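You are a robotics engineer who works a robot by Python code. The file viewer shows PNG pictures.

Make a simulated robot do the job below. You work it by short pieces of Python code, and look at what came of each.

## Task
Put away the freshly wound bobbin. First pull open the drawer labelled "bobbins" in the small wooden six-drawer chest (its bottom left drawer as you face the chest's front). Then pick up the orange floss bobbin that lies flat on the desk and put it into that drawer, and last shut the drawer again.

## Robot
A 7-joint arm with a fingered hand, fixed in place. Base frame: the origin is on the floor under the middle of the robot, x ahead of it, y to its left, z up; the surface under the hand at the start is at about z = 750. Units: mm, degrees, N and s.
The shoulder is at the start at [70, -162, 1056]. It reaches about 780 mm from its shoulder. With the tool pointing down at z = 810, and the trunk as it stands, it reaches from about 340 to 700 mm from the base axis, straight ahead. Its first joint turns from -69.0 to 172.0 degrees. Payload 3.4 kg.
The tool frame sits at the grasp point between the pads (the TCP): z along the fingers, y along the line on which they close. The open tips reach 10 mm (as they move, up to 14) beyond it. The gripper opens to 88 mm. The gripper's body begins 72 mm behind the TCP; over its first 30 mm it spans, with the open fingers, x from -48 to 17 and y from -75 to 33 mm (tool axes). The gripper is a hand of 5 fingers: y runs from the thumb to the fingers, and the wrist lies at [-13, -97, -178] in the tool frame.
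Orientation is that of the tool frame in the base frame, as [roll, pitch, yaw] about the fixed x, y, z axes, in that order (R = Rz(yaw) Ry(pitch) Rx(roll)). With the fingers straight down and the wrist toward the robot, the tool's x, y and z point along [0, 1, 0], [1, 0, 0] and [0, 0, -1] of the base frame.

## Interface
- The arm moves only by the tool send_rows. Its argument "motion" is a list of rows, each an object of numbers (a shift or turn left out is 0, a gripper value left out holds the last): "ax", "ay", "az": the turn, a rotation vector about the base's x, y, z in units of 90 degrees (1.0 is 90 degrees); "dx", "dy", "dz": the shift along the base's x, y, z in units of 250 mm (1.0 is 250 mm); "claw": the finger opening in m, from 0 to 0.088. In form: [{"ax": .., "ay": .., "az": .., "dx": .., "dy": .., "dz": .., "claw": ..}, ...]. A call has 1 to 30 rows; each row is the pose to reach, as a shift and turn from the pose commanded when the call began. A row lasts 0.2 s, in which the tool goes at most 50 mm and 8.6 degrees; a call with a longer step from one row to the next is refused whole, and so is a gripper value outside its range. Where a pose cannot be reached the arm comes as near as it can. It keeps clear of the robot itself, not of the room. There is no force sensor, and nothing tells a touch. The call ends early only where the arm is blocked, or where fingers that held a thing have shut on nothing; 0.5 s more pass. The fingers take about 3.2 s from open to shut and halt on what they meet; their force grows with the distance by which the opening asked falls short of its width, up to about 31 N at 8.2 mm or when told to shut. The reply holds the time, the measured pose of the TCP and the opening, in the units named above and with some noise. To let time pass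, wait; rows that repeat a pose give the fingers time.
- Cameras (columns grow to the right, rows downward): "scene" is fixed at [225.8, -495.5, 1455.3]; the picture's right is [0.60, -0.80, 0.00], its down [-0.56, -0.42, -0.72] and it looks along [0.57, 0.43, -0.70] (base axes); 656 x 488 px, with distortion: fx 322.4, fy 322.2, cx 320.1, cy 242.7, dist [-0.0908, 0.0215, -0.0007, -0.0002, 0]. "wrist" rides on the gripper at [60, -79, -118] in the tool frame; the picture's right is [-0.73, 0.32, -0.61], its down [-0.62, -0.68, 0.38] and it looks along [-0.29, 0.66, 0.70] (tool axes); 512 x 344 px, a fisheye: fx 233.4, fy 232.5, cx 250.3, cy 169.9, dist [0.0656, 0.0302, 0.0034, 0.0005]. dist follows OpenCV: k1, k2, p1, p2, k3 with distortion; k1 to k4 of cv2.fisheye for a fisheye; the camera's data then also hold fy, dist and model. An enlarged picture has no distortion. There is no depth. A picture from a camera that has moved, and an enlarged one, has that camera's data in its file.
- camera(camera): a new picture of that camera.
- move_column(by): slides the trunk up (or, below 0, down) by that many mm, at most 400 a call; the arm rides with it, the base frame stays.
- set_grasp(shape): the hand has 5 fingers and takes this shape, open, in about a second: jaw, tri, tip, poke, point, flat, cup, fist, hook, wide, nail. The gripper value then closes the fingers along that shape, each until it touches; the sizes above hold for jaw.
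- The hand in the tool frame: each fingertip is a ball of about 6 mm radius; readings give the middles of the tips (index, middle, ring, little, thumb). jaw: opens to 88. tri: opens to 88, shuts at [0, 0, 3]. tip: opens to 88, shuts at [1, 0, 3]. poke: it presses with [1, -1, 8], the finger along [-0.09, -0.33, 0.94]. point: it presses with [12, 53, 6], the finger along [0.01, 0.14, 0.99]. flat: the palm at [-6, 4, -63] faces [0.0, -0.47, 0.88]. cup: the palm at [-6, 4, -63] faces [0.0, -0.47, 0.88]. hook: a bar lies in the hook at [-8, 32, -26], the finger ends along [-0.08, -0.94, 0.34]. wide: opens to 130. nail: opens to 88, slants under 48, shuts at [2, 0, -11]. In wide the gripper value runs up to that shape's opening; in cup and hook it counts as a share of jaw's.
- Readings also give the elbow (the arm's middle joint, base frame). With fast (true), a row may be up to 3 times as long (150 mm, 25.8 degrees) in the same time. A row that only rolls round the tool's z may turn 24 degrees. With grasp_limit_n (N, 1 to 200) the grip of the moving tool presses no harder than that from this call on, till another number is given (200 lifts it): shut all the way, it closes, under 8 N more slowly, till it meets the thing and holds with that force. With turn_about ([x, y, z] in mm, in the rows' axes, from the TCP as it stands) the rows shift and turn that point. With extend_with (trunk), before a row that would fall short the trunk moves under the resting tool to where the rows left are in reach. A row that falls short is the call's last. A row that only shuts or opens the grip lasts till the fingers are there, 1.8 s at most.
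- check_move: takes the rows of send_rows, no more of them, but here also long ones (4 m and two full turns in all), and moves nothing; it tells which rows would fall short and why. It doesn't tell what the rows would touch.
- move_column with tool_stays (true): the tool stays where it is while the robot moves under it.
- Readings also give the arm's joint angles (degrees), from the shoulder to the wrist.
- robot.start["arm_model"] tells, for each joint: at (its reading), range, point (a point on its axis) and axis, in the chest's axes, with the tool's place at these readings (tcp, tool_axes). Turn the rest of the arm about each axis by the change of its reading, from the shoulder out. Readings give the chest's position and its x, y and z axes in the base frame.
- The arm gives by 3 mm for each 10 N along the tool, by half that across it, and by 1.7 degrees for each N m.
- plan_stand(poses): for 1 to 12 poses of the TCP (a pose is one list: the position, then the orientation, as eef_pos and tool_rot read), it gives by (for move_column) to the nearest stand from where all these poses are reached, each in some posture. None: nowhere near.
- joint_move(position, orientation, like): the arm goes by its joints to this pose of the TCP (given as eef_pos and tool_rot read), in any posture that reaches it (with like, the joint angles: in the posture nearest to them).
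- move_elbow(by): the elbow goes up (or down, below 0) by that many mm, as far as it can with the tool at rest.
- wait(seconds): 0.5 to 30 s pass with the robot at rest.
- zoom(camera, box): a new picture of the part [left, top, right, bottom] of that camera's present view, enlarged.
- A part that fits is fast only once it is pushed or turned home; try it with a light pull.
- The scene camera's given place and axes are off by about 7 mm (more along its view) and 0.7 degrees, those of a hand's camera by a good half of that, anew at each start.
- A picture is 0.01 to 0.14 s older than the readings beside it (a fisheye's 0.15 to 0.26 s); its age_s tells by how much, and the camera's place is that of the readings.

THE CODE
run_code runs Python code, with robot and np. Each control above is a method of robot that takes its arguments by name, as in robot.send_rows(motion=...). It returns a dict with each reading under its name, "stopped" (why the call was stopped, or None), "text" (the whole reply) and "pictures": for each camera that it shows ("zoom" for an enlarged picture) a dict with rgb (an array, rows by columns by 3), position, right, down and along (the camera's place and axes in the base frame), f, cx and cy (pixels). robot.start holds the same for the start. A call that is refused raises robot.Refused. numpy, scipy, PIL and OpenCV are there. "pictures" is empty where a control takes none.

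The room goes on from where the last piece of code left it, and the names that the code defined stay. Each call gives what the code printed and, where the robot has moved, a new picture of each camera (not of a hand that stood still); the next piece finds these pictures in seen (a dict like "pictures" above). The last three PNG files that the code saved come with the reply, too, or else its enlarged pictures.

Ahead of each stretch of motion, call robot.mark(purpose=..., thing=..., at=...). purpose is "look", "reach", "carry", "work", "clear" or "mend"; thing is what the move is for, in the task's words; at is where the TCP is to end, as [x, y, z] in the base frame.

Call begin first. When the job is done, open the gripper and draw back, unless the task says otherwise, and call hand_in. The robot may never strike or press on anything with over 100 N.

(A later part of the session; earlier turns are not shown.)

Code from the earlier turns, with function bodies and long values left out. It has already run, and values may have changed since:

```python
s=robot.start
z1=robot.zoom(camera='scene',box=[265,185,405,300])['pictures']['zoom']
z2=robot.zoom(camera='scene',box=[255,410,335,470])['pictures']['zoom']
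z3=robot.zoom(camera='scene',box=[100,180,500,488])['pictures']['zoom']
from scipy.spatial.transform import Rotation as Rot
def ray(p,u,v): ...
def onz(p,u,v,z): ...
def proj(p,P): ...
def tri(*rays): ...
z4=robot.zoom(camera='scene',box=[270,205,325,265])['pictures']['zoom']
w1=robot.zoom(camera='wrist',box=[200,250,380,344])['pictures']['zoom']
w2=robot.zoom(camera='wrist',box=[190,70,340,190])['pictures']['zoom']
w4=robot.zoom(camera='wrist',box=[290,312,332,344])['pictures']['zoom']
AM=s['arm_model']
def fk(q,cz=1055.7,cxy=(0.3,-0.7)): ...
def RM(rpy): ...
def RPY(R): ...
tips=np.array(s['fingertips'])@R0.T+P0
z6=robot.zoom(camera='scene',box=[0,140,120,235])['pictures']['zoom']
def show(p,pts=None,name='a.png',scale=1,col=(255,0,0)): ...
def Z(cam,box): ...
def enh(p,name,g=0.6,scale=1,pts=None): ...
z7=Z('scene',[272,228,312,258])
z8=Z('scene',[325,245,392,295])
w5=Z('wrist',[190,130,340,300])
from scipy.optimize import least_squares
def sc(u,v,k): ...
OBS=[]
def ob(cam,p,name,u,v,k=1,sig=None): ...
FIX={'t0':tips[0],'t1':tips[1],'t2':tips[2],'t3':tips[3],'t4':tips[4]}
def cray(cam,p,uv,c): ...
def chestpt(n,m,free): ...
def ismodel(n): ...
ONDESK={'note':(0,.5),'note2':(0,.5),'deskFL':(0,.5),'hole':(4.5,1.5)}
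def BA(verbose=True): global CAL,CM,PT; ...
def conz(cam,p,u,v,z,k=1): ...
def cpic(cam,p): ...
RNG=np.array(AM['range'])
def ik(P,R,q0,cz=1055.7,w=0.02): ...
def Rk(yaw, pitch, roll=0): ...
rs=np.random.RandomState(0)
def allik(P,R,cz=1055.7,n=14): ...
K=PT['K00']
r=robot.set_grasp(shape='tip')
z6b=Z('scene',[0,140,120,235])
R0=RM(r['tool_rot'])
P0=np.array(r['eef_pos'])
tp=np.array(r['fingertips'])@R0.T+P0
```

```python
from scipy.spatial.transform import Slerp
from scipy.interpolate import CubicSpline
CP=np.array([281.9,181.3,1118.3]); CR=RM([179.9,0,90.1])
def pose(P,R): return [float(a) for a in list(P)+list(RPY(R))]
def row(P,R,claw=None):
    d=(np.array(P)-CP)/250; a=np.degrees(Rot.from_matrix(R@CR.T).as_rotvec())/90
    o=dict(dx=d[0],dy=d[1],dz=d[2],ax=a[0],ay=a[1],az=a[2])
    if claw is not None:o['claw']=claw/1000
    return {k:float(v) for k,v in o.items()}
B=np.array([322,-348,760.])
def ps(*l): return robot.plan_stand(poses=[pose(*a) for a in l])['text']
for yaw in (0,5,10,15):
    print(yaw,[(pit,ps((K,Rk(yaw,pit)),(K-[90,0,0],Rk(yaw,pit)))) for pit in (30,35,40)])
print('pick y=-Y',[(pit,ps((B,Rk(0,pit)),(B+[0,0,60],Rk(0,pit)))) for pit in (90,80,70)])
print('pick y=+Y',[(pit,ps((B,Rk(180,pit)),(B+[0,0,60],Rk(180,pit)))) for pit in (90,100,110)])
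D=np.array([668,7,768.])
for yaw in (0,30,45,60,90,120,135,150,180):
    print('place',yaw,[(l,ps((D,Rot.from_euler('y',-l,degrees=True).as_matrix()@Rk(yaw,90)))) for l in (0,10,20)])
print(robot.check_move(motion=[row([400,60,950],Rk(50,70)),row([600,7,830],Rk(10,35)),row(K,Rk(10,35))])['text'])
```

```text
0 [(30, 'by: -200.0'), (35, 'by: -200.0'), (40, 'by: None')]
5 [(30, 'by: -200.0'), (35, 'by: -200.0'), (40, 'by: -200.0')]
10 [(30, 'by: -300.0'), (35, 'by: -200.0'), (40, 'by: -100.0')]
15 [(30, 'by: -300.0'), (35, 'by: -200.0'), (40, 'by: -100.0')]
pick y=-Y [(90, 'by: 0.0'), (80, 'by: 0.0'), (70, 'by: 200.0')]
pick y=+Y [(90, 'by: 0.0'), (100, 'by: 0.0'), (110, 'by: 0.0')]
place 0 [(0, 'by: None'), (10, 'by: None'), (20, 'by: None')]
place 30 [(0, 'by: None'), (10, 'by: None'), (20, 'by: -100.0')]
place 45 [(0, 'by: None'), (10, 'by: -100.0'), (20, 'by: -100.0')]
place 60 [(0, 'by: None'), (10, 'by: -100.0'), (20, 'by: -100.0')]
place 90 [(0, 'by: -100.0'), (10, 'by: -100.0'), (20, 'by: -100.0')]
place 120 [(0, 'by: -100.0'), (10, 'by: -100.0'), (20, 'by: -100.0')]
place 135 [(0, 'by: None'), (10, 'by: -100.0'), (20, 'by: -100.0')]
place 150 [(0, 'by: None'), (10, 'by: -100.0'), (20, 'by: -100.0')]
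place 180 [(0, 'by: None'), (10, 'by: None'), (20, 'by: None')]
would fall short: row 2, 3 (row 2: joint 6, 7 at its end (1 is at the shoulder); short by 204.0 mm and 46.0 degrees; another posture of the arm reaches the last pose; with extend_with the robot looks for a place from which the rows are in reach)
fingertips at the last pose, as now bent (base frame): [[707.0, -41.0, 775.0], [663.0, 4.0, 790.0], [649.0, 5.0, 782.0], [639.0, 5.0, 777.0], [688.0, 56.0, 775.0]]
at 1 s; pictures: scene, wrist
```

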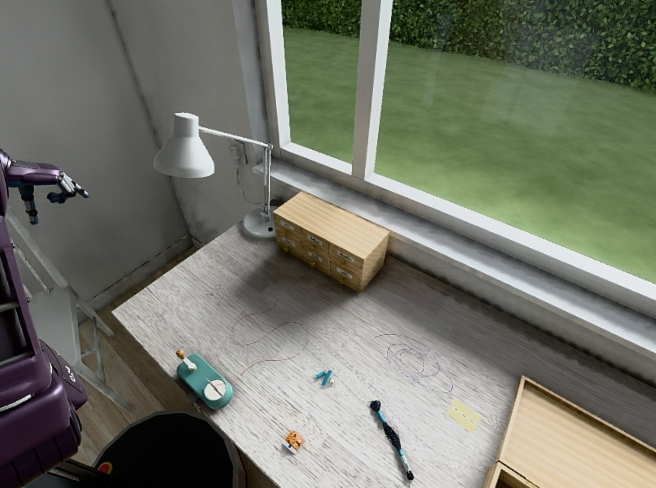

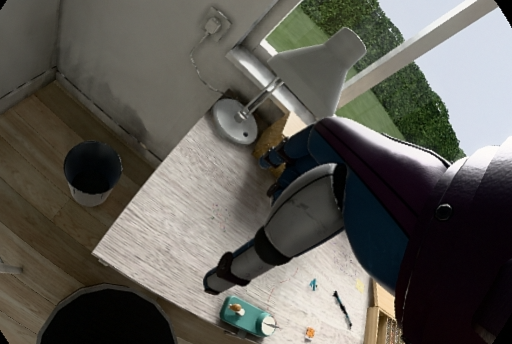

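```python
def swivel(q,cz):
    _,_,J=fk(q,cz); S,E,W=J[1],J[3],J[5]; n=(W-S)/np.linalg.norm(W-S)
    dn=np.array([0,0,-1.]); dn-=n*(dn@n); dn/=np.linalg.norm(dn); rt=np.cross(dn,n)
    return np.degrees(np.arctan2((E-S)@rt,(E-S)@dn))   # 0 down, 90 out to the right, 180 up
def iks(P,R,sw,cz,q0=None):
    def r(q):
        p,Rq,_=fk(q,cz); return np.r_[p-P,np.degrees(Rot.from_matrix(Rq@R.T).as_rotvec())*3,((swivel(q,cz)-sw+180)%360-180)]
    S=least_squares(r,np.array([70,5,-sw*.8,60,10,-60,130.]) if q0 is None else q0,max_nfev=40)
    return S.x,np.linalg.norm(S.fun)
wrap=lambda a:(a+180)%360-180
def flip(q): q=q.copy(); q[4]=wrap(q[4]+180); q[5]*=-1; q[6]=wrap(q[6]+180); return q
def marg(q): return np.minimum(q-RNG[:,0],RNG[:,1]-q).min()
def table(name,P,R,cz,sws=(20,50,80,110,140,170)):
    print(name,'cz',cz); q=None
    for sw in sws:
        q,e=iks(np.array(P,float),R,sw,cz,q); a=wrap(q); a=a if a[5]<0 else flip(a)
        print('   sw',sw,a.round(0),'m',round(marg(a)),'| flip',flip(a)[4:].round(0),'m',round(marg(flip(a))),'elbow',fk(q,cz)[2][3].round(0),'' if e<1 else 'FAIL')
print('start swivel',swivel(s['joint angles'],1055.7))
for cz in (1005,955):
    table('knob',K,Rk(12,40),cz); table('pulled',K-[90,0,0],Rk(12,40),cz)
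    table('pick -Y',B,Rk(0,90),cz,(80,110,140,170)); table('pick +Y',B,Rk(180,90),cz,(80,110,140,170))
    table('place 90',D,Rk(90,90),cz,(80,110,140,170))
```

```text
start swivel 152.81977898397736
knob cz 1005
   sw 20 [ 53. -13. -34.  53. -34. -80. 130.] m 1 | flip [146.  80. -50.] m 1 elbow [321. -75. 844.] 
   sw 50 [ 62.  -5. -60.  53. -10. -85. 144.] m -4 | flip [170.  85. -36.] m -6 elbow [ 346. -110.  873.] 
   sw 80 [ 74.  -2. -87.  53.  15. -85. 158.] m -4 | flip [-165.   85.  -22.] m -4 elbow [ 366. -125.  920.] 
   sw 110 [  86.   -4. -114.   53.   40.  -78.  171.] m 1 | flip [-140.   78.   -9.] m 3 elbow [ 375. -115.  971.] 
   sw 140 [  96.  -11. -140.   53.   63.  -67. -179.] m -7 | flip [-117.   67.    1.] m 7 elbow [ 370.  -84. 1013.] 
   sw 170 [ 101.  -22. -166.   53.   88.  -53. -175.] m -19 | flip [-92.  53.   5.] m -19 elbow [ 354.  -39. 1034.] 
pulled cz 1005
   sw 20 [ 38.  -8. -41.  85. -37. -97. 125.] m -16 | flip [143.  97. -55.] m -16 elbow [ 276. -102.  781.] 
   sw 50 [  53.    4.  -64.   85.  -12. -106.  145.] m -25 | flip [168. 106. -35.] m -25 elbow [ 326. -156.  829.] 
   sw 80 [  71.    8.  -90.   85.   15. -105.  167.] m -24 | flip [-165.  105.  -13.] m -24 elbow [ 364. -176.  906.] 
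   sw 110 [  90.    4. -115.   85.   40.  -95. -173.] m -14 | flip [-140.   95.    7.] m -14 elbow [ 380. -157.  991.] 
   sw 140 [ 104.   -7. -138.   85.   60.  -79. -159.] m 2 | flip [-120.   79.   21.] m 2 elbow [ 370. -104. 1060.] 
   sw 170 [ 114.  -23. -159.   85.   77.  -58. -151.] m -12 | flip [-103.   58.   29.] m -12 elbow [ 336.  -31. 1096.] 
pick -Y cz 1005
   sw 80 [  27.   72.  -36.  137.   49. -126.  136.] m -45 | flip [-131.  126.  -44.] m -45 elbow [ 140. -451.  916.] 
   sw 110 [ 121.   73. -143.  137.   62. -101.  154.] m -20 | flip [-118.  101.  -26.] m -20 elbow [ 175. -452. 1041.] 
   sw 140 [ 139.   48. -175.  137.   68.  -75.  167.] m -28 | flip [-112.   75.  -13.] m -28 elbow [ 226. -392. 1143.] 
   sw 170 [138.  23. 170. 137.  68. -47. 179.] m -23 | flip [-112.   47.   -1.] m -23 elbow [ 280. -287. 1196.] 
pick +Y cz 1005
   sw 80 [-19.  75.  19. 105. 113. -86. -80.] m -5 | flip [-67.  86. 100.] m -5 elbow [  73. -463.  930.] 
   sw 110 [  7.  98. -28. 105. 132. -65. -94.] m 16 | flip [-48.  65.  86.] m 16 elbow [  92. -470. 1035.] 
   sw 140 [ -22.  118.  -20.  105.  162.  -51. -119.] m 2 | flip [-18.  51.  61.] m 29 elbow [ 147. -439. 1122.] 
   sw 170 [ -37.  138.  -29.  105. -161.  -51. -152.] m 3 | flip [19. 51. 28.] m 9 elbow [ 223. -379. 1166.] 
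place 90 cz 1005
   sw 80 [ 80.   9. -82.  57.  49. -66.  54.] m 15 | flip [-131.   66. -126.] m 15 elbow [ 376. -181.  953.] 
   sw 110 [  93.    7. -111.   57.   70.  -53.   64.] m 28 | flip [-110.   53. -116.] m 28 elbow [ 380. -174. 1010.] 
   sw 140 [ 104.   -0. -139.   57.   94.  -37.   67.] m 8 | flip [ -86.   37. -113.] m 8 elbow [ 375. -141. 1057.] 
   sw 170 [ 110.  -12. -165.   57.  129.  -23.   55.] m -18 | flip [ -51.   23. -125.] m -18 elbow [ 363.  -91. 1081.] 
knob cz 955
   sw 20 [ 56. -14. -33.  58. -33. -86. 125.] m -5 | flip [147.  86. -55.] m -5 elbow [330. -75. 809.] 
   sw 50 [ 66.  -4. -58.  58.  -8. -91. 139.] m -10 | flip [172.  91. -41.] m -10 elbow [ 355. -115.  842.] 
   sw 80 [ 78.   0. -85.  58.  18. -90. 155.] m -9 | flip [-162.   90.  -25.] m -9 elbow [ 373. -134.  895.] 
   sw 110 [  91.   -2. -111.   58.   43.  -82.  168.] m -1 | flip [-137.   82.  -12.] m -1 elbow [ 378. -126.  952.] 
   sw 140 [ 103.   -9. -137.   58.   66.  -69.  178.] m -6 | flip [-114.   69.   -2.] m 10 elbow [ 369.  -93. 1000.] 
   sw 170 [ 109.  -21. -162.   58.   90.  -54. -178.] m -15 | flip [-90.  54.   2.] m -15 elbow [ 349.  -44. 1024.] 
pulled cz 955
   sw 20 [  43.   -9.  -39.   89.  -36. -103.  119.] m -22 | flip [144. 103. -61.] m -22 elbow [292. -95. 748.] 
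   sw 50 [  58.    3.  -61.   89.  -10. -111.  140.] m -30 | flip [170. 111. -40.] m -30 elbow [ 339. -154.  800.] 
   sw 80 [  76.    9.  -86.   89.   19. -110.  164.] m -29 | flip [-161.  110.  -16.] m -29 elbow [ 371. -180.  882.] 
   sw 110 [  95.    5. -112.   89.   44.  -98. -176.] m -17 | flip [-136.   98.    4.] m -17 elbow [ 380. -165.  972.] 
   sw 140 [ 111.   -5. -135.   89.   63.  -80. -163.] m 1 | flip [-117.   80.   17.] m 1 elbow [ 363. -114. 1047.] 
   sw 170 [ 122.  -21. -156.   89.   81.  -58. -155.] m -9 | flip [-99.  58.  25.] m -9 elbow [ 324.  -40. 1085.] 
pick -Y cz 955
   sw 80 [  43.   76.  -42.  139.   60. -129.  138.] m -48 | flip [-120.  129.  -42.] m -48 elbow [ 151. -457.  899.] 
   sw 110 [ 141.   70. -153.  139.   72. -102.  151.] m -21 | flip [-108.  102.  -29.] m -21 elbow [ 163. -449. 1029.] 
   sw 140 [ 153.   45. -179.  139.   77.  -74.  159.] m -32 | flip [-103.   74.  -21.] m -32 elbow [ 195. -381. 1135.] 
   sw 170 [150.  20. 167. 139.  79. -45. 167.] m -20 | flip [-101.   45.  -13.] m -20 elbow [ 240. -272. 1190.] 
pick +Y cz 955
   sw 80 [ 154.  100. -149.  107.  119.  -89.  -76.] m -8 | flip [-61.  89. 104.] m -8 elbow [  75. -469.  909.] 
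   sw 110 [ 10. 103. -26. 107. 138. -69. -93.] m 12 | flip [-42.  69.  87.] m 12 elbow [  85. -466. 1016.] 
   sw 140 [ -14.  123.  -24.  107.  165.  -56. -118.] m -1 | flip [-15.  56.  62.] m 24 elbow [ 133. -426. 1105.] 
   sw 170 [ -29.  143.  -33.  107. -162.  -57. -149.] m 2 | flip [18. 57. 31.] m 4 elbow [ 206. -361. 1151.] 
place 90 cz 955
   sw 80 [ 85.   9. -81.  59.  52. -71.  53.] m 10 | flip [-128.   71. -127.] m 10 elbow [ 379. -184.  930.] 
   sw 110 [  98.    8. -110.   59.   74.  -56.   61.] m 25 | flip [-106.   56. -119.] m 25 elbow [ 378. -178.  989.] 
   sw 140 [ 109.    1. -137.   59.   99.  -41.   62.] m 10 | flip [ -81.   41. -118.] m 10 elbow [ 369. -146. 1038.] 
   sw 170 [ 116.  -11. -164.   59.  136.  -27.   49.] m -17 | flip [ -44.   27. -131.] m -17 elbow [ 353.  -94. 1063.]
at 1 s; pictures: none, as the robot has not moved
```

```python
def handpts(op=28):
    h=op/2+6
    return {'itip':(1,h,3,6),'ttip':(0,-h,3,6.5),'iDIP':(3,h+8,-13,6),'iPIP':(5,h+10,-33,6.5),'iMCP':(8,14,-63,9),
     'mPIP':(-8,30,-35,6),'mDIP':(-7,13,-26,6),'mtip':(-7,-3,-35,6),'rPIP':(-23,28,-38,6),'rDIP':(-22,10,-30,6),'rtip':(-20,-6,-41,6),
     'lPIP':(-37,23,-47,6),'lDIP':(-34,10,-39,6),'ltip':(-31,-7,-47,6),'lMCP':(-39,5,-72,9),'palm':(-36,-28,-105,12),
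     'tIP':(0,-h-8,-14,7),'tMCP':(2,-h-14,-38,9),'tCMC':(4,-38,-75,12),'fl':(-13,-58,-125,33),'wr':(-13,-97,-178,45),'cam':(60,-79,-118,25)}
def clear(R,op=28):
    H=handpts(op); d=[];f=[];u=[]
    for n,(x,y,z,rad) in H.items():
        p=R@[x,y,z-3]; d.append((round(p[2]+25-rad),n)); f.append((round(13-p[0]-rad),n)); u.append((round(np.linalg.norm(p-[0,0,66])-6.5-rad),n))
    return min(d),min(f),min(u)
def Rg(phi,p,yaw=0): return Rot.from_euler('xz',[phi,yaw],degrees=True).as_matrix()@Rk(0,p)
for phi,p,yaw in [(30,42,10),(40,40,10),(180,-35,0),(165,-33,0),(150,-33,0),(165,-33,-10)]:
    R=Rg(phi,p,yaw); print('=====',phi,p,yaw,'y',R[:,1],'z',R[:,2],'wrist',R@[-13,-97,-178],'cam',R@[60,-79,-118],clear(R))
    for cz in (1005,):
        table('knob',K,R,cz,(50,80,110,140)); table('pulled',K-[90,0,0],R,cz,(50,80,110,140))
```

```text
===== 30 42 10 y [ 0.15 -0.85 -0.5 ] z [ 0.67  0.46 -0.58] wrist [-143.92    4.36  143.28] cam [-47.97  -1.71 146.49] ((10, 'itip'), (3, 'itip'), (25, 'tMCP'))
knob cz 1005
   sw 50 [ 64.   3. -56.  61.  17. -80. 152.] m 1 | flip [-163.   80.  -28.] m 1 elbow [ 355. -157.  882.] 
   sw 80 [ 77.   8. -84.  61.  38. -73. 167.] m 5 | flip [-142.   73.  -13.] m 8 elbow [ 373. -178.  937.] 
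   sw 110 [  91.    6. -112.   61.   59.  -60.  179.] m -7 | flip [-121.   60.   -1.] m 21 elbow [ 380. -170.  998.] 
   sw 140 [ 102.   -2. -139.   61.   80.  -45. -174.] m -2 | flip [-100.   45.    6.] m 8 elbow [ 376. -134. 1048.] 
pulled cz 1005
   sw 50 [ 55.  12. -57.  92.  14. -98. 161.] m -17 | flip [-166.   98.  -19.] m -17 elbow [ 330. -201.  840.] 
   sw 80 [  74.   18.  -85.   92.   35.  -88. -178.] m -7 | flip [-145.   88.    2.] m -7 elbow [ 362. -231.  925.] 
   sw 110 [  94.   15. -114.   92.   51.  -72. -161.] m 9 | flip [-129.   72.   19.] m 9 elbow [ 376. -216. 1018.] 
   sw 140 [ 111.    3. -139.   92.   64.  -53. -147.] m 8 | flip [-116.   53.   33.] m 8 elbow [ 368. -160. 1094.] 
===== 40 40 10 y [ 0.13 -0.75 -0.64] z [ 0.68  0.54 -0.49] wrist [-143.76  -18.08  142.37] cam [-47.95 -26.51 144.09] ((7, 'itip'), (4, 'itip'), (23, 'tMCP'))
knob cz 1005
   sw 50 [ 63.   7. -55.  64.  23. -76. 157.] m 5 | flip [-157.   76.  -23.] m 5 elbow [ 353. -175.  877.] 
   sw 80 [ 76.  12. -83.  64.  43. -66. 172.] m 0 | flip [-137.   66.   -8.] m 15 elbow [ 370. -199.  935.] 
   sw 110 [  91.   10. -112.   64.   61.  -53. -176.] m -4 | flip [-119.   53.    4.] m 28 elbow [ 379. -190. 1000.] 
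   sw 140 [ 103.    1. -140.   64.   80.  -37. -168.] m 4 | flip [-100.   37.   12.] m 7 elbow [ 377. -151. 1053.] 
pulled cz 1005
   sw 50 [ 54.  15. -56.  95.  20. -92. 167.] m -11 | flip [-160.   92.  -13.] m -11 elbow [ 325. -219.  837.] 
   sw 80 [  73.   22.  -84.   95.   37.  -81. -173.] m -1 | flip [-143.   81.    7.] m 0 elbow [ 356. -251.  923.] 
   sw 110 [  95.   19. -114.   95.   50.  -64. -155.] m 17 | flip [-130.   64.   25.] m 17 elbow [ 371. -236. 1018.] 
   sw 140 [ 111.    6. -140.   95.   59.  -45. -138.] m 7 | flip [-121.   45.   42.] m 7 elbow [ 366. -178. 1096.] 
===== 180 -35 0 y [ 0.  1. -0.] z [ 0.82 -0.   -0.57] wrist [-138.35  -97.    112.75] cam [-131.07  -79.     18.53] ((18, 'itip'), (6, 'ttip'), (10, 'lDIP'))
knob cz 1005
   sw 50 [ 57.  16. -51.  67.  58. -39. -77.] m 39 | flip [-122.   39.  103.] m 39 elbow [ 336. -225.  857.] 
   sw 80 [ 72.  22. -81.  67.  69. -23. -62.] m 45 | flip [-111.   23.  118.] m 45 elbow [ 354. -252.  918.] 
   sw 110 [  88.   20. -113.   67.   67.   -6.  -34.] m 34 | flip [-113.    6.  146.] m 26 elbow [ 369. -244.  985.] 
   sw 140 [ 101.   11. -142.   67.  -73.  -12.  130.] m 5 | flip [107.  12. -50.] m 5 elbow [ 376. -203. 1039.] 
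pulled cz 1005
   sw 50 [ 46.  25. -49.  97.  41. -47. -56.] m 34 | flip [-139.   47.  124.] m 25 elbow [ 293. -272.  818.] 
   sw 80 [ 68.  33. -82.  97.  36. -32. -27.] m 47 | flip [-144.   32.  153.] m 19 elbow [ 325. -309.  905.] 
   sw 110 [  92.   30. -116.   97.    8.  -22.   24.] m 31 | flip [-172.   22. -156.] m -8 elbow [ 350. -295. 1001.] 
   sw 140 [ 109.   17. -145.   97.  -28.  -27.   83.] m 2 | flip [152.  27. -97.] m 2 elbow [ 363. -235. 1080.] 
===== 165 -33 0 y [ 0.    0.97 -0.26] z [ 0.84 -0.14 -0.53] wrist [-142.2   -65.78  129.28] cam [-131.64  -72.7    33.92] ((13, 'itip'), (6, 'ttip'), (16, 'ltip'))
knob cz 1005
   sw 50 [ 60.  13. -52.  68.  44. -48. -75.] m 33 | flip [-136.   48.  105.] m 28 elbow [ 343. -209.  865.] 
   sw 80 [ 74.  19. -82.  68.  55. -34. -58.] m 42 | flip [-125.   34.  122.] m 39 elbow [ 361. -235.  927.] 
   sw 110 [  90.   17. -113.   68.   60.  -19.  -36.] m 34 | flip [-120.   19.  144.] m 28 elbow [ 374. -226.  995.] 
   sw 140 [ 103.    8. -141.   68.   13.   -6.   35.] m 6 | flip [-167.    6. -145.] m -3 elbow [ 376. -185. 1051.] 
pulled cz 1005
   sw 50 [ 50.  21. -52.  98.  33. -60. -59.] m 21 | flip [-147.   60.  121.] m 17 elbow [ 307. -253.  826.] 
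   sw 80 [ 71.  29. -83.  98.  36. -46. -34.] m 35 | flip [-144.   46.  146.] m 20 elbow [ 339. -289.  914.] 
   sw 110 [  94.   26. -116.   98.   28.  -33.   -2.] m 31 | flip [-152.   33.  178.] m -6 elbow [ 360. -274. 1011.] 
   sw 140 [ 111.   13. -143.   98.    3.  -26.   47.] m 4 | flip [-177.   26. -133.] m -13 elbow [ 364. -214. 1091.] 
===== 150 -33 0 y [ 0.    0.87 -0.5 ] z [ 0.84 -0.27 -0.47] wrist [-142.2   -30.08  141.9 ] cam [-131.64  -61.44   51.58] ((8, 'itip'), (6, 'ttip'), (24, 'ltip'))
knob cz 1005
   sw 50 [ 62.   8. -54.  65.  35. -59. -77.] m 22 | flip [-145.   59.  103.] m 19 elbow [ 351. -184.  875.] 
   sw 80 [ 76.  14. -83.  65.  49. -47. -61.] m 34 | flip [-131.   47.  119.] m 33 elbow [ 369. -208.  935.] 
   sw 110 [  91.   12. -112.   65.   62.  -32.  -46.] m 35 | flip [-118.   32.  134.] m 35 elbow [ 378. -199. 1000.] 
   sw 140 [ 103.    3. -140.   65.   71.  -16.  -29.] m 7 | flip [-109.   16.  151.] m 7 elbow [ 377. -160. 1054.] 
pulled cz 1005
   sw 50 [ 53.  16. -55.  96.  27. -73. -64.] m 8 | flip [-153.   73.  116.] m 8 elbow [ 322. -227.  835.] 
   sw 80 [ 73.  24. -84.  95.  37. -60. -42.] m 21 | flip [-143.   60.  138.] m 21 elbow [ 353. -260.  922.] 
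   sw 110 [  95.   20. -114.   95.   41.  -45.  -19.] m 33 | flip [-139.   45.  161.] m 11 elbow [ 369. -246. 1018.] 
   sw 140 [ 111.    8. -141.   95.   34.  -30.   12.] m 6 | flip [-146.   30. -168.] m 4 elbow [ 366. -187. 1097.] 
===== 165 -33 -10 y [ 0.17  0.95 -0.26] z [ 0.8  -0.28 -0.53] wrist [-151.47  -40.09  129.28] cam [-142.27  -48.73   33.92] ((13, 'itip'), (4, 'itip'), (16, 'ltip'))
knob cz 1005
   sw 50 [ 59.  11. -54.  69.  31. -52. -58.] m 29 | flip [-149.   52.  122.] m 15 elbow [ 344. -196.  863.] 
   sw 80 [ 74.  16. -83.  69.  40. -41. -38.] m 39 | flip [-140.   41.  142.] m 24 elbow [ 364. -222.  926.] 
   sw 110 [  90.   14. -113.   69.   44.  -28.  -14.] m 34 | flip [-136.   28.  166.] m 6 elbow [ 376. -212.  995.] 
   sw 140 [ 103.    5. -141.   69.   33.  -17.   24.] m 6 | flip [-147.   17. -156.] m 6 elbow [ 377. -170. 1052.] 
pulled cz 1005
   sw 50 [ 50.  18. -55.  98.  22. -66. -46.] m 15 | flip [-158.   66.  134.] m 6 elbow [ 312. -238.  826.] 
   sw 80 [ 71.  26. -84.  98.  27. -56. -21.] m 25 | flip [-153.   56.  159.] m 11 elbow [ 346. -271.  914.] 
   sw 110 [  94.   22. -115.   98.   26.  -44.    8.] m 32 | flip [-154.   44. -172.] m 0 elbow [ 366. -255. 1012.] 
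   sw 140 [ 110.    9. -142.   98.   17.  -35.   43.] m 5 | flip [-163.   35. -137.] m 1 elbow [ 366. -194. 1092.]
at 1 s; pictures: none, as the robot has not moved
```

```python
RK=Rg(158,-35,0); print(RK,RPY(RK),clear(RK),RK@[60,-79,-118])
RB=Rk(180,90)
def Rl(yaw,lean): return Rot.from_euler('y',-lean,degrees=True).as_matrix()@Rk(yaw,90)
def slerp(Ra,Rb,t): return Slerp([0,1],Rot.from_matrix([Ra,Rb]))(t).as_matrix()
route=[([400,60,980],slerp(CR,RK,.5)),([600,7,830],RK),(K,RK),(K-[90,0,0],RK),(K-[120,0,-30],RK),(B+[0,0,70],RB),(B,RB),(B+[0,0,70],RB),(D+[-30,-30,90],Rl(135,15)),(D,Rl(135,15))]
print(robot.check_move(motion=[row(*a) for a in route])['text'])
for a in route: print(ps(a),end='; ')
for yaw,l in [(90,0),(120,0),(135,0),(135,10),(150,10),(150,20),(180,20),(180,30)]:
    print(yaw,l,robot.check_move(motion=[row(*a) for a in route[:2]+[(D+[-30,-30,90],Rl(yaw,l)),(D,Rl(yaw,l))]])['text'].split('\n')[0])
```

```text
[[-0.57  0.    0.82]
 [-0.31  0.93 -0.21]
 [-0.76 -0.37 -0.53]] [-144.84   49.42 -151.85] ((11, 'itip'), (6, 'ttip'), (18, 'ltip')) [-131.07  -66.3    46.78]
every row is in reach
fingertips at the last pose, as now bent (base frame): [[701.0, 42.0, 774.0], [661.0, -1.0, 802.0], [667.0, -13.0, 811.0], [671.0, -21.0, 817.0], [633.0, -29.0, 757.0]]
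by: 0.0; by: 0.0; by: -100.0; by: 0.0; by: 0.0; by: 0.0; by: 0.0; by: 0.0; by: 0.0; by: -100.0; 90 0 every row is in reach
120 0 every row is in reach
135 0 every row is in reach
135 10 every row is in reach
150 10 every row is in reach
150 20 every row is in reach
180 20 every row is in reach
180 30 every row is in reach
at 1 s; pictures: scene, wrist
```

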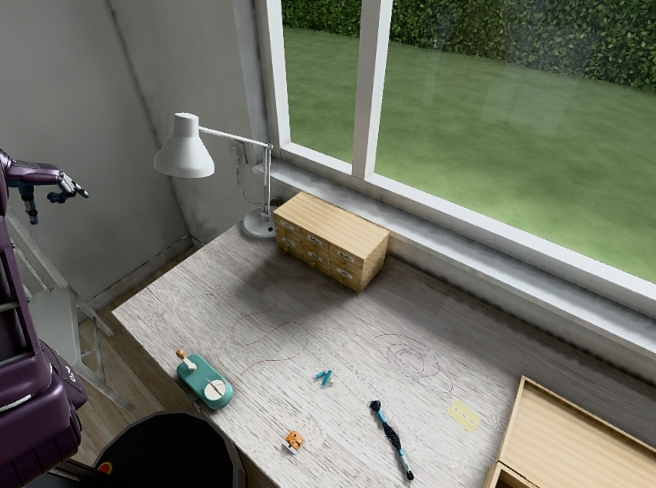

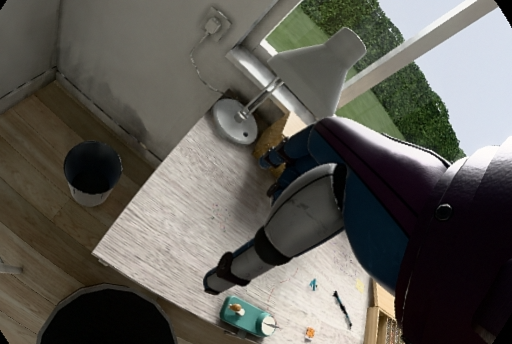

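```python
from scipy.interpolate import PchipInterpolator
CLAW=88.
def path(wps,v=40,w=7.5,n=None,claw=None,cs=(0,1),ramp=0.25):
    Ps=[CP]+[np.array(a[0],float) for a in wps]; Rs=[CR]+[a[1] for a in wps]
    seg=[max(np.linalg.norm(Ps[i+1]-Ps[i])/v,np.degrees(Rot.from_matrix(Rs[i+1]@Rs[i].T).magnitude())/w,1e-3) for i in range(len(wps))]
    T=np.r_[0,np.cumsum(seg)]; f=PchipInterpolator(T,np.array(Ps)); g=Slerp(T,Rot.from_matrix(Rs))
    n=n or min(30,max(2,int(np.ceil(T[-1]/(1-ramp)))))
    tt=np.linspace(0,1,1001); vel=np.minimum(1,np.minimum(tt,1-tt)/ramp); S=np.cumsum(vel); S=(S-S[0])/(S[-1]-S[0])
    out=[]
    for i in range(1,n+1):
        t=min(T[-1],np.interp(i/n,tt,S)*T[-1]); c=None
        if claw is not None: c=CLAW+(claw-CLAW)*np.clip((i/n-cs[0])/(cs[1]-cs[0]),0,1)
        out.append((f(t),g(t).as_matrix(),c))
    return out
def steps(L):
    P=[CP]+[a[0] for a in L];R=[CR]+[a[1] for a in L]
    return len(L),max(np.linalg.norm(P[i+1]-P[i]) for i in range(len(L))),max(np.degrees(Rot.from_matrix(R[i+1]@R[i].T).magnitude()) for i in range(len(L)))
def run(L,**kw):
    global CP,CR,CLAW,r,tp
    r=robot.send_rows(motion=[row(*a) for a in L],**kw)
    print(r['text']); print('stopped:',r['stopped'])
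    if r['stopped'] is None: CP,CR=np.array(L[-1][0],float),L[-1][1]
    else: CP,CR=np.array(r['eef_pos']),RM(r['tool_rot'])
    for a in L:
        if len(a)>2 and a[2] is not None: CLAW=a[2]
    tp=np.array(r['fingertips'])@RM(r['tool_rot']).T+r['eef_pos']
    print('cmd',CP,'err',np.array(r['eef_pos'])-CP,np.degrees(Rot.from_matrix(RM(r['tool_rot'])@CR.T).as_rotvec()),'index',tp[0],'thumb',tp[4])
    return r
L=path([([410,70,965],slerp(CR,RK,.55)),([615,7,815],RK)],claw=32,cs=(0,.8))
print(steps(L)); ck=robot.check_move(motion=[row(*a) for a in L])['text']; print(ck)
if ck.startswith('every'):
    robot.mark(purpose='reach',thing='knob of the "bobbins" drawer',at=[615,7,815])
    run(L)
```

```text
(21, np.float64(38.48042491397909), np.float64(7.1552453539762855))
every row is in reach
fingertips at the last pose, as now bent (base frame): [[615.0, 51.0, 794.0], [590.0, 13.0, 840.0], [592.0, 16.0, 855.0], [594.0, 19.0, 866.0], [615.0, -40.0, 833.0]]
time: 6.2
eef_pos: [614.1, 5.2, 815.7]
tool_rot: [-145.1, 49.3, -152.3]
opening: 31.0
shape: tip
fingertips: [[0.1, 23.4, 4.6], [-7.0, -2.6, -38.8], [-21.5, -5.8, -47.5], [-31.0, -6.6, -51.5], [0.2, -22.9, 1.7]]
joint angles: [102.0, 17.3, -128.6, 93.3, 33.8, -30.3, 3.3]
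elbow: [367.3, -233.7, 1100.9]
joints allow a turn about the tool's z of: [150.0, -20.0]
trunk travel left (down, up): [-542.0, 398.0]
chest position: [1.9, -2.1, 1055.1]
chest axes: [[1.0, 0.0, -0.0011], [0.0, 1.0, 0.001], [0.0011, -0.001, 1.0]]
stopped: None
cmd [615.   7. 815.] err [-0.9 -1.8  0.7] [ 0.09  0.19 -0.25] index [617.86  25.88 804.43] thumb [615.31 -16.48 823.18]
at 6 s; pictures: scene, wrist
```

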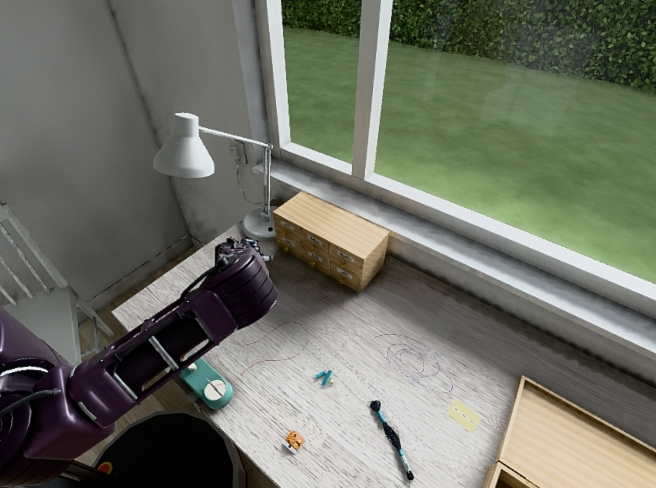

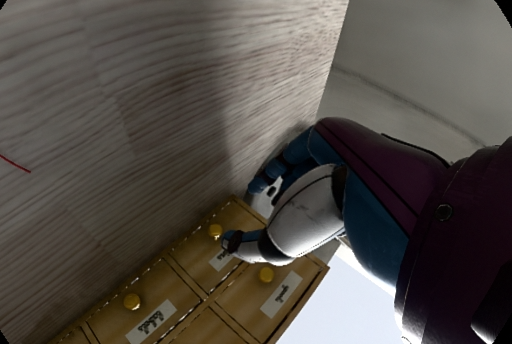

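```python
tpA=tp.copy()
wA=Z('wrist',[165,165,335,335]); enh(wA,'a.png',scale=2)
wA2=Z('wrist',[70,215,230,344]); enh(wA2,'b.png',scale=2)
zA=Z('scene',[210,222,295,285]); enh(cpic('s',zA),'c.png',scale=1.5,pts=tp)
for n in ['K00','K01','FLB','FLT','f_dBL','f_dBR','f_dTR']: print(n,proj(cpic('w',wA),PT[n])*2)
print(proj(cpic('w',wA),tp)*2)
```

```text
K00 [[307.7  350.77]]
K01 [[570.55 595.23]]
FLB [[406.14 158.55]]
FLT [[924.6  571.29]]
f_dBL [[410.69 187.66]]
f_dBR [[ 51.17 494.3 ]]
f_dTR [[256.28 731.74]]
[[512.   134.56]
 [731.01 227.96]
 [883.31 312.88]
 [974.54 363.41]
 [395.9  422.37]]
at 6 s; pictures: a.png, b.png, c.png
```

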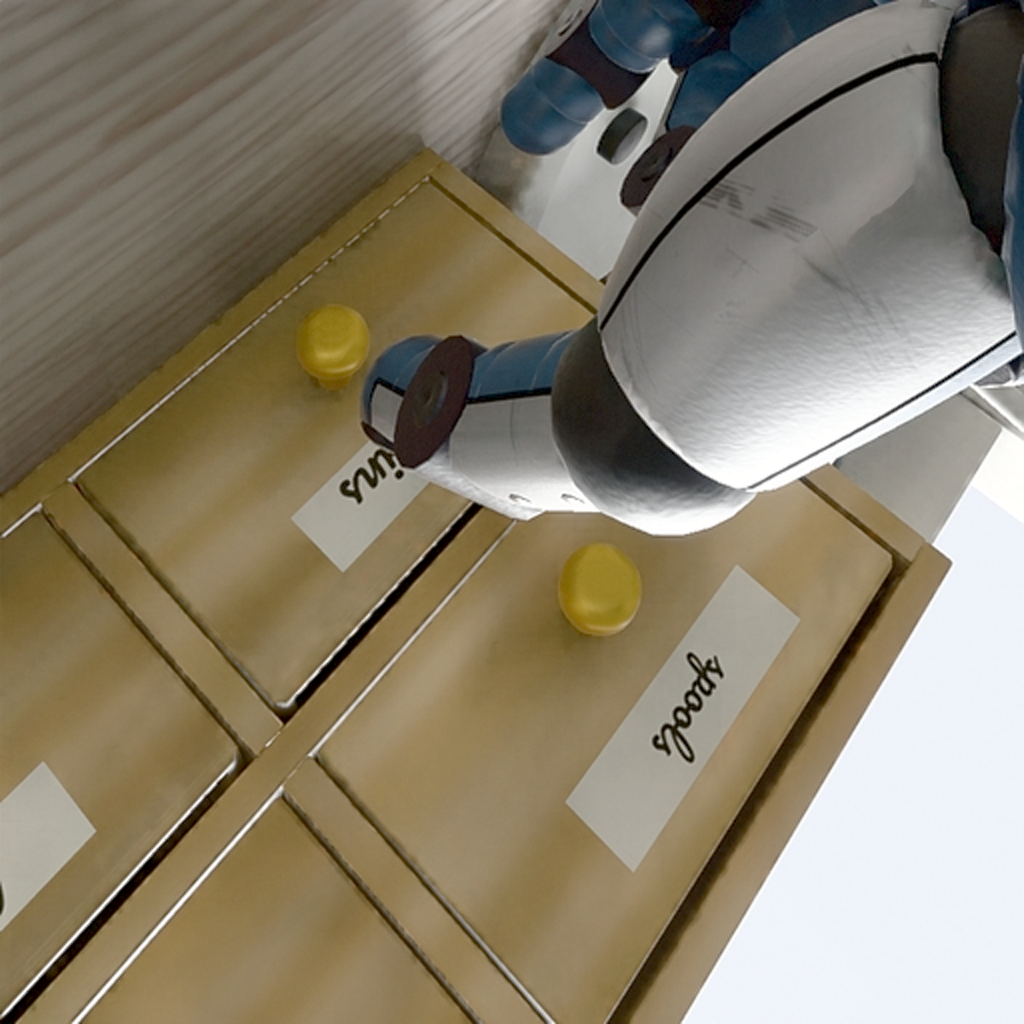

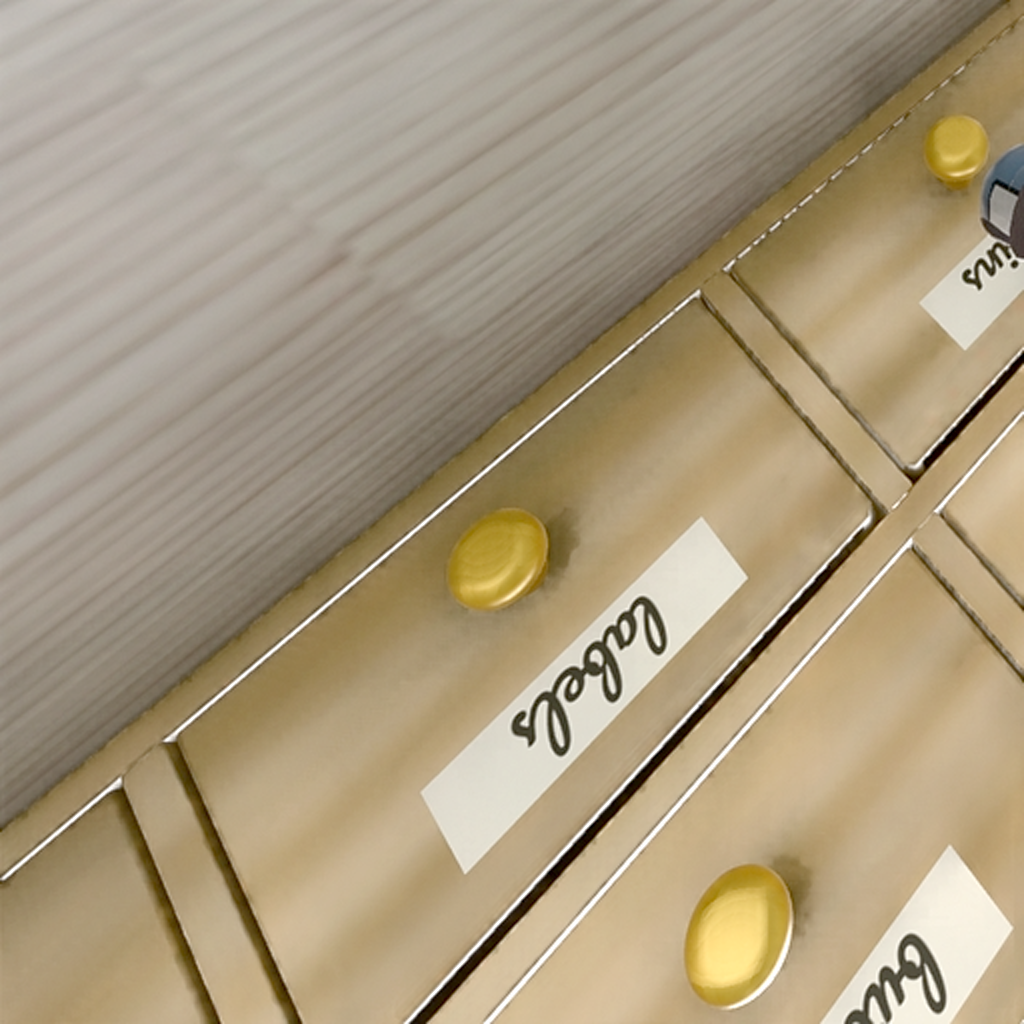

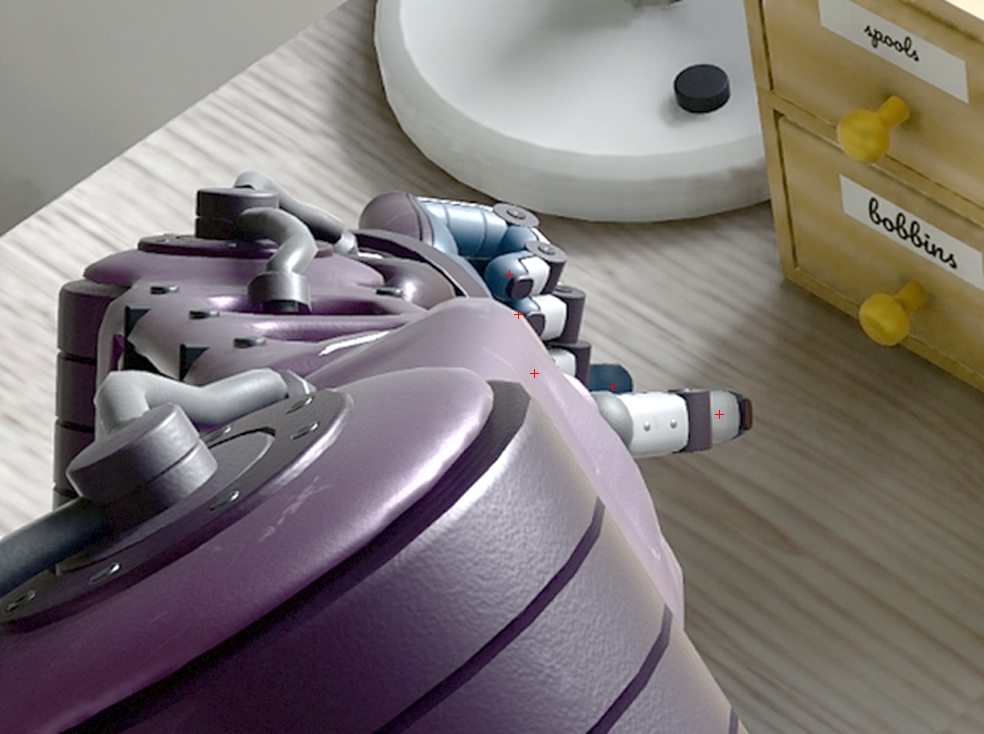

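```python
for n,u,v in [('K00',333,343),('K01',600,589),('FLB',427,148),('FLT',951,562),('f_dBL',430,178),('f_dBR',73,481),('f_dTR',284,716),('f_lBR',291,518),('f_lTR',342,572)]: ob('w',wA,n,u,v,2,2)
for n,u,v in [('K10',498,559),('K11',739,937)]: ob('w',wA2,n,u,v,2,2)
FIX.update({'A0':tpA[0],'A4':tpA[4],'A3':tpA[3]})
ob('w',wA,'A0',535,120,2,4); ob('w',wA,'A4',412,390,2,10)
ob('s',zA,'A4',724,413,1.5,1.2); ob('s',zA,'A0',609,386,1.5,1.2); ob('s',zA,'A3',508,277,1.5,1.2)
BA()
print('knob dia',73/2/wA['f']*np.linalg.norm(PT['K00']-wA['position']))
```

```text
res w t0 2.5 mm 3.7
  res w t1 2.0 mm 3.1
  res w t2 1.7 mm 2.6
  res w t4 2.0 mm 4.1
  res s A0 2.3 mm 2.5
  res s A3 1.7 mm 1.8
cal [ -3.74  -2.7  -15.26   0.41  -0.75  -0.04  -1.64   2.42  -0.06   0.29   0.16  -0.4 ] 
sd [3.12 2.25 2.92 0.13 0.18 0.17 0.65 0.67 1.45 0.11 0.11 0.15] 
chest [ 708.   -248.05  752.61   -0.06  309.78  128.82  136.51   13.33    0.16  101.64   25.47   65.85] 
sd [1.57 1.25 0.9  0.24 1.   0.65 0.66 0.33 0.22 0.36 0.51 0.42]
A0 [617.86  25.88 804.43]
A3 [589.93  19.68 869.21]
A4 [615.31 -16.48 823.18]
BLT [837.14  61.6  889.12]
BRB [ 836.82 -248.18  752.61]
BRT [ 836.82 -248.18  889.12]
FLB [708.32  61.73 752.61]
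FLT [708.32  61.73 889.12]
FRB [ 708.   -248.05  752.61]
FRT [ 708.   -248.05  889.12]
K00 [694.94   8.65 778.08]
K01 [694.94   8.65 843.93]
K10 [694.84 -92.99 778.08]
K11 [694.84 -92.99 843.93]
K20 [ 694.73 -194.62  778.08]
K21 [ 694.73 -194.62  843.93]
S00 [708.27   8.64 778.08]
S01 [708.27   8.64 843.93]
S20 [ 708.06 -194.63  778.08]
S21 [ 708.06 -194.63  843.93]
button [736.56 116.95 775.2 ]
deskFL [240.95 248.57 752.58]
f_dBL [708.32  56.52 759.03]
f_dBR [708.22 -38.6  759.07]
f_dTL [708.32  54.62 816.35]
f_dTR [708.22 -38.51 816.49]
f_lBL [708.3   33.72 792.66]
f_lBR [708.24 -16.07 793.08]
f_lTL [708.3   33.6  806.56]
f_lTR [708.24 -16.16 806.99]
hole [ 304.66 -346.47  755.86]
note [ 545.19 -627.44  752.63]
note2 [ 555.88 -568.81  752.65]
skein1 [ 399.87 -564.86  755.32]
t0 [ 331.39  186.89 1116.99]
t1 [ 331.32  171.89 1115.59]
t2 [ 332.04  158.49 1118.39]
t4 [ 232.3   181.91 1117.01]
tube1 [ 481.34 -318.22  752.46]
tube2 [ 440.8  -323.77  753.64]
knob dia 14.733187512678608
at 6 s; pictures: none, as the robot has not moved
```

```python
K=PT['K00'].copy(); err=np.array(r['eef_pos'])-CP
G=K+[1.5,0,0]-RK@[0.5,0,3.2]
robot.mark(purpose='reach',thing='knob of the "bobbins" drawer',at=[float(a) for a in G])
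L=path([(G-err+[-22,0,2],RK)],v=20); print(steps(L)); run(L)
tpB=tp.copy()
wB=Z('wrist',[165,140,335,310]); enh(cpic('w',wB),'a.png',scale=2,pts=np.r_[tp[[0,4]],[K]])
zB=Z('scene',[255,222,315,272]); enh(cpic('s',zB),'c.png',scale=1.5,pts=np.r_[tp,[K]])
```

```text
(5, np.float64(17.904478575579557), np.float64(7.620999164351117e-15))
time: 7.5
eef_pos: [671.6, 11.5, 782.6]
tool_rot: [-144.7, 49.3, -152.0]
opening: 31.0
shape: tip
fingertips: [[0.1, 23.4, 4.6], [-7.0, -2.6, -38.8], [-21.5, -5.8, -47.5], [-31.0, -6.6, -51.5], [0.2, -22.9, 1.7]]
joint angles: [93.8, 11.1, -127.7, 71.0, 46.5, -19.8, -13.2]
elbow: [379.7, -200.1, 1060.2]
joints allow a turn about the tool's z of: [140.0, 0.0]
trunk travel left (down, up): [-542.0, 398.0]
chest position: [2.2, -2.0, 1055.3]
chest axes: [[1.0, 0.0, -0.0013], [0.0, 1.0, 0.0009], [0.0013, -0.0009, 1.0]]
stopped: None
cmd [673.01  11.29 781.46] err [-1.41  0.21  1.14] [-0.14  0.06 -0.25] index [675.39  32.13 771.26] thumb [672.79 -10.15 790.17]
at 8 s; pictures: scene, wrist, a.png, c.png
```

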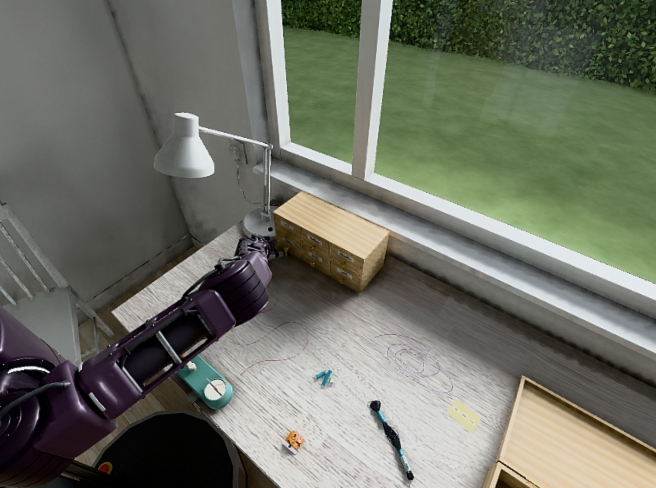

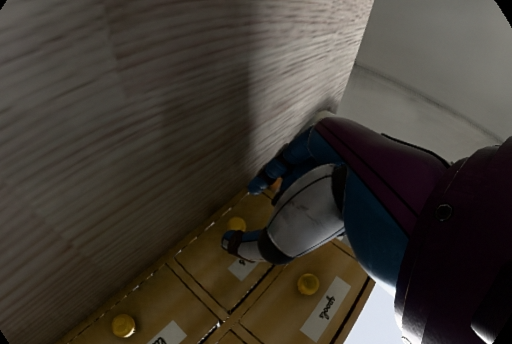

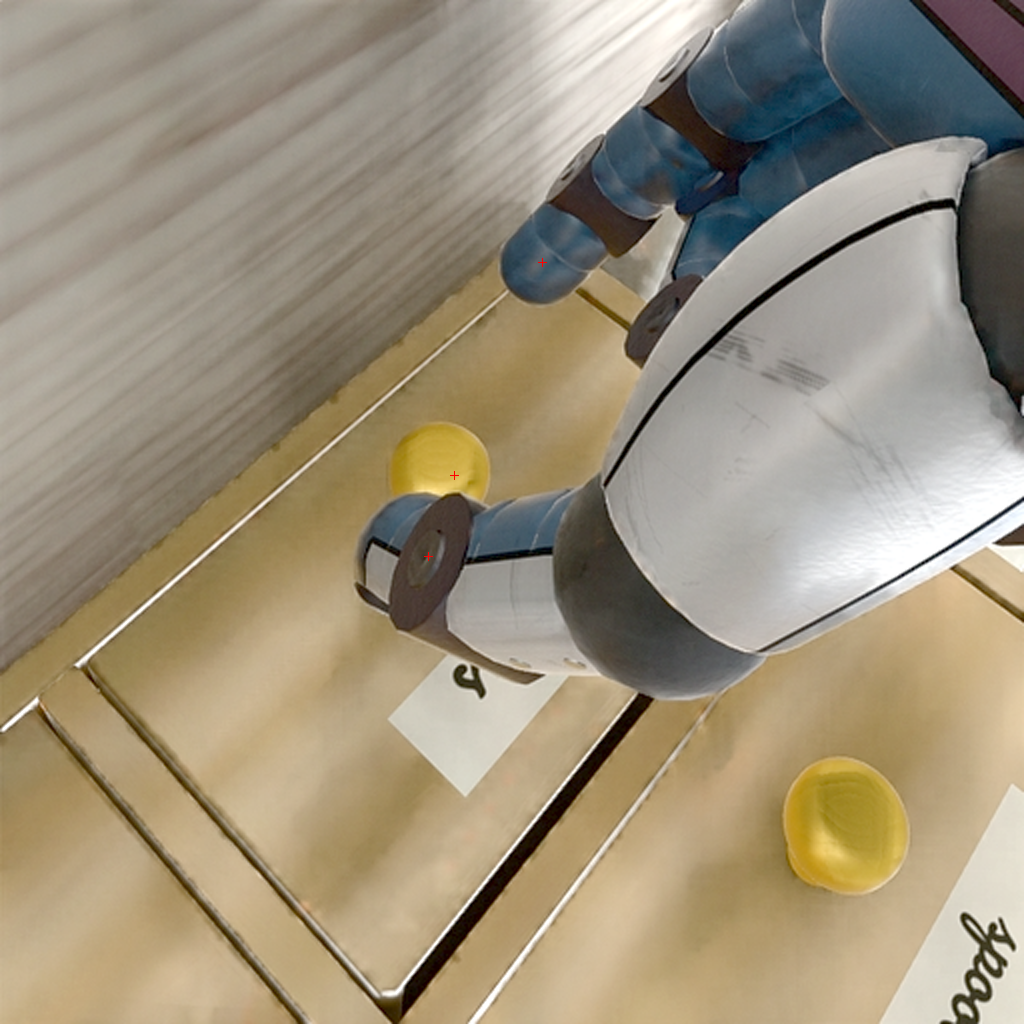

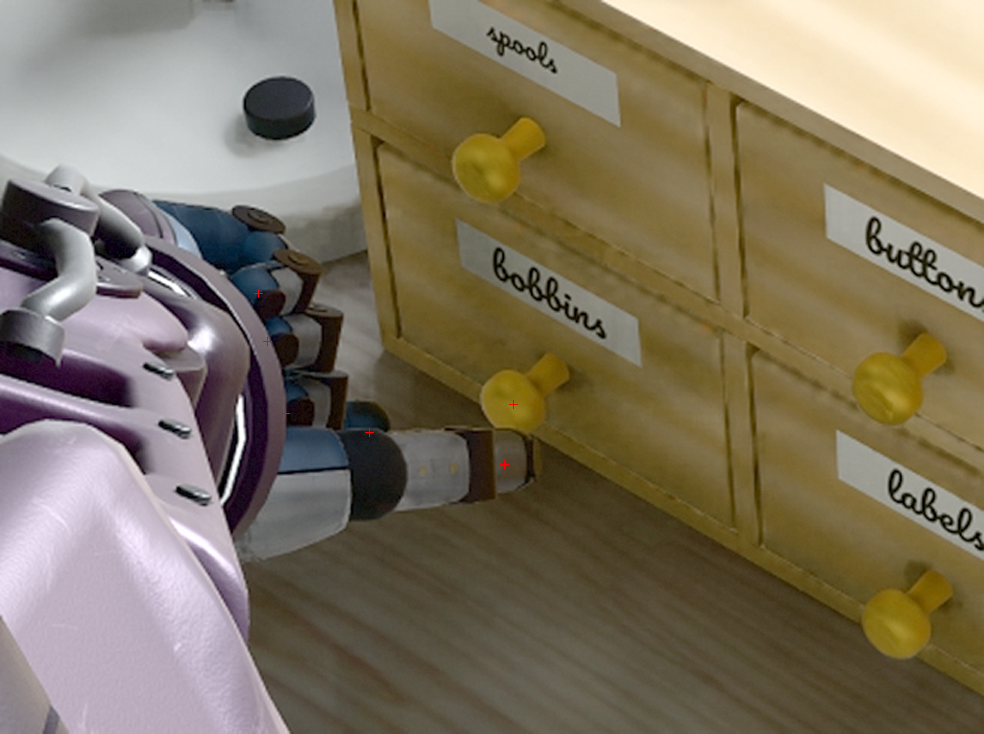

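```python
for n,u,v in [('K00',440,472),('K01',846,825),('f_dBR',83,662),('f_dTR',395,1010),('f_lBR',388,719),('f_lTR',465,797)]: ob('w',wB,n,u,v,2,2)
FIX.update({'B0':tpB[0],'B4':tpB[4]})
ob('w',wB,'B0',539,264,2,3); ob('w',wB,'B4',412,552,2,8)
ob('s',zB,'B4',505,460,1.5,1.); ob('s',zB,'B0',362,428,1.5,1.)
BA(False); K=PT['K00'].copy(); print(K,PT['S00'])
o,d=cray('w',wB,sc(440,472,2),CAL); Kw=o+d*(K[0]-o[0])/d[0]; print('last view',Kw)
K=(K+Kw)/2
err=np.array(r['eef_pos'])-CP
G=K+[1.5,0,0]-RK@[0.3,0,3.2]; print(G)
robot.mark(purpose='reach',thing='knob of the "bobbins" drawer',at=[float(a) for a in G])
L=path([(G-err,RK)],v=9); print(steps(L)); run(L)
wC=Z('wrist',[190,140,320,280]); enh(cpic('w',wC),'a.png',scale=2,pts=np.r_[tp[[0,4]],[K],[(tp[0]+tp[4])/2]])
zC=Z('scene',[262,225,312,265]); enh(cpic('s',zC),'c.png',scale=1.5,pts=np.r_[tp,[K]])
```

```text
cal [ -3.11  -2.96 -18.52   0.36  -0.71   0.08  -0.12   2.07  -1.2    0.37  -0.13  -0.01] 
sd [3.15 2.3  2.72 0.13 0.18 0.17 0.48 0.5  1.3  0.1  0.1  0.15] 
chest [ 709.01 -249.38  750.66   -0.21  311.83  129.21  137.75   13.38    0.05  102.21   25.58   66.35] 
sd [1.45 1.09 0.76 0.24 0.95 0.66 0.66 0.33 0.22 0.35 0.52 0.42]
[696.59   8.84 776.24] [709.97   8.79 776.24]
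last view [696.59   8.84 775.7 ]
[695.64   9.62 777.9 ]
(4, np.float64(8.189980124160293), np.float64(7.78396261522871e-15))
time: 8.8
eef_pos: [696.3, 9.7, 776.4]
tool_rot: [-145.1, 49.3, -152.4]
opening: 31.0
shape: tip
fingertips: [[0.1, 23.4, 4.6], [-7.0, -2.6, -38.8], [-21.5, -5.8, -47.5], [-31.0, -6.6, -51.5], [0.2, -22.9, 1.7]]
joint angles: [91.0, 8.0, -128.0, 60.4, 62.1, -15.3, -29.3]
elbow: [376.1, -182.0, 1044.3]
joints allow a turn about the tool's z of: [0.0, 0.0]
trunk travel left (down, up): [-542.0, 398.0]
chest position: [0.7, -1.1, 1057.2]
chest axes: [[1.0, 0.0, -0.0013], [0.0, 1.0, 0.0009], [0.0013, -0.0009, 1.0]]
stopped: None
cmd [697.05   9.41 776.76] err [-0.75  0.29 -0.36] [ 0.09  0.19 -0.35] index [700.1   30.37 765.13] thumb [697.47 -11.98 783.88]
at 9 s; pictures: scene, wrist, a.png, c.png
```

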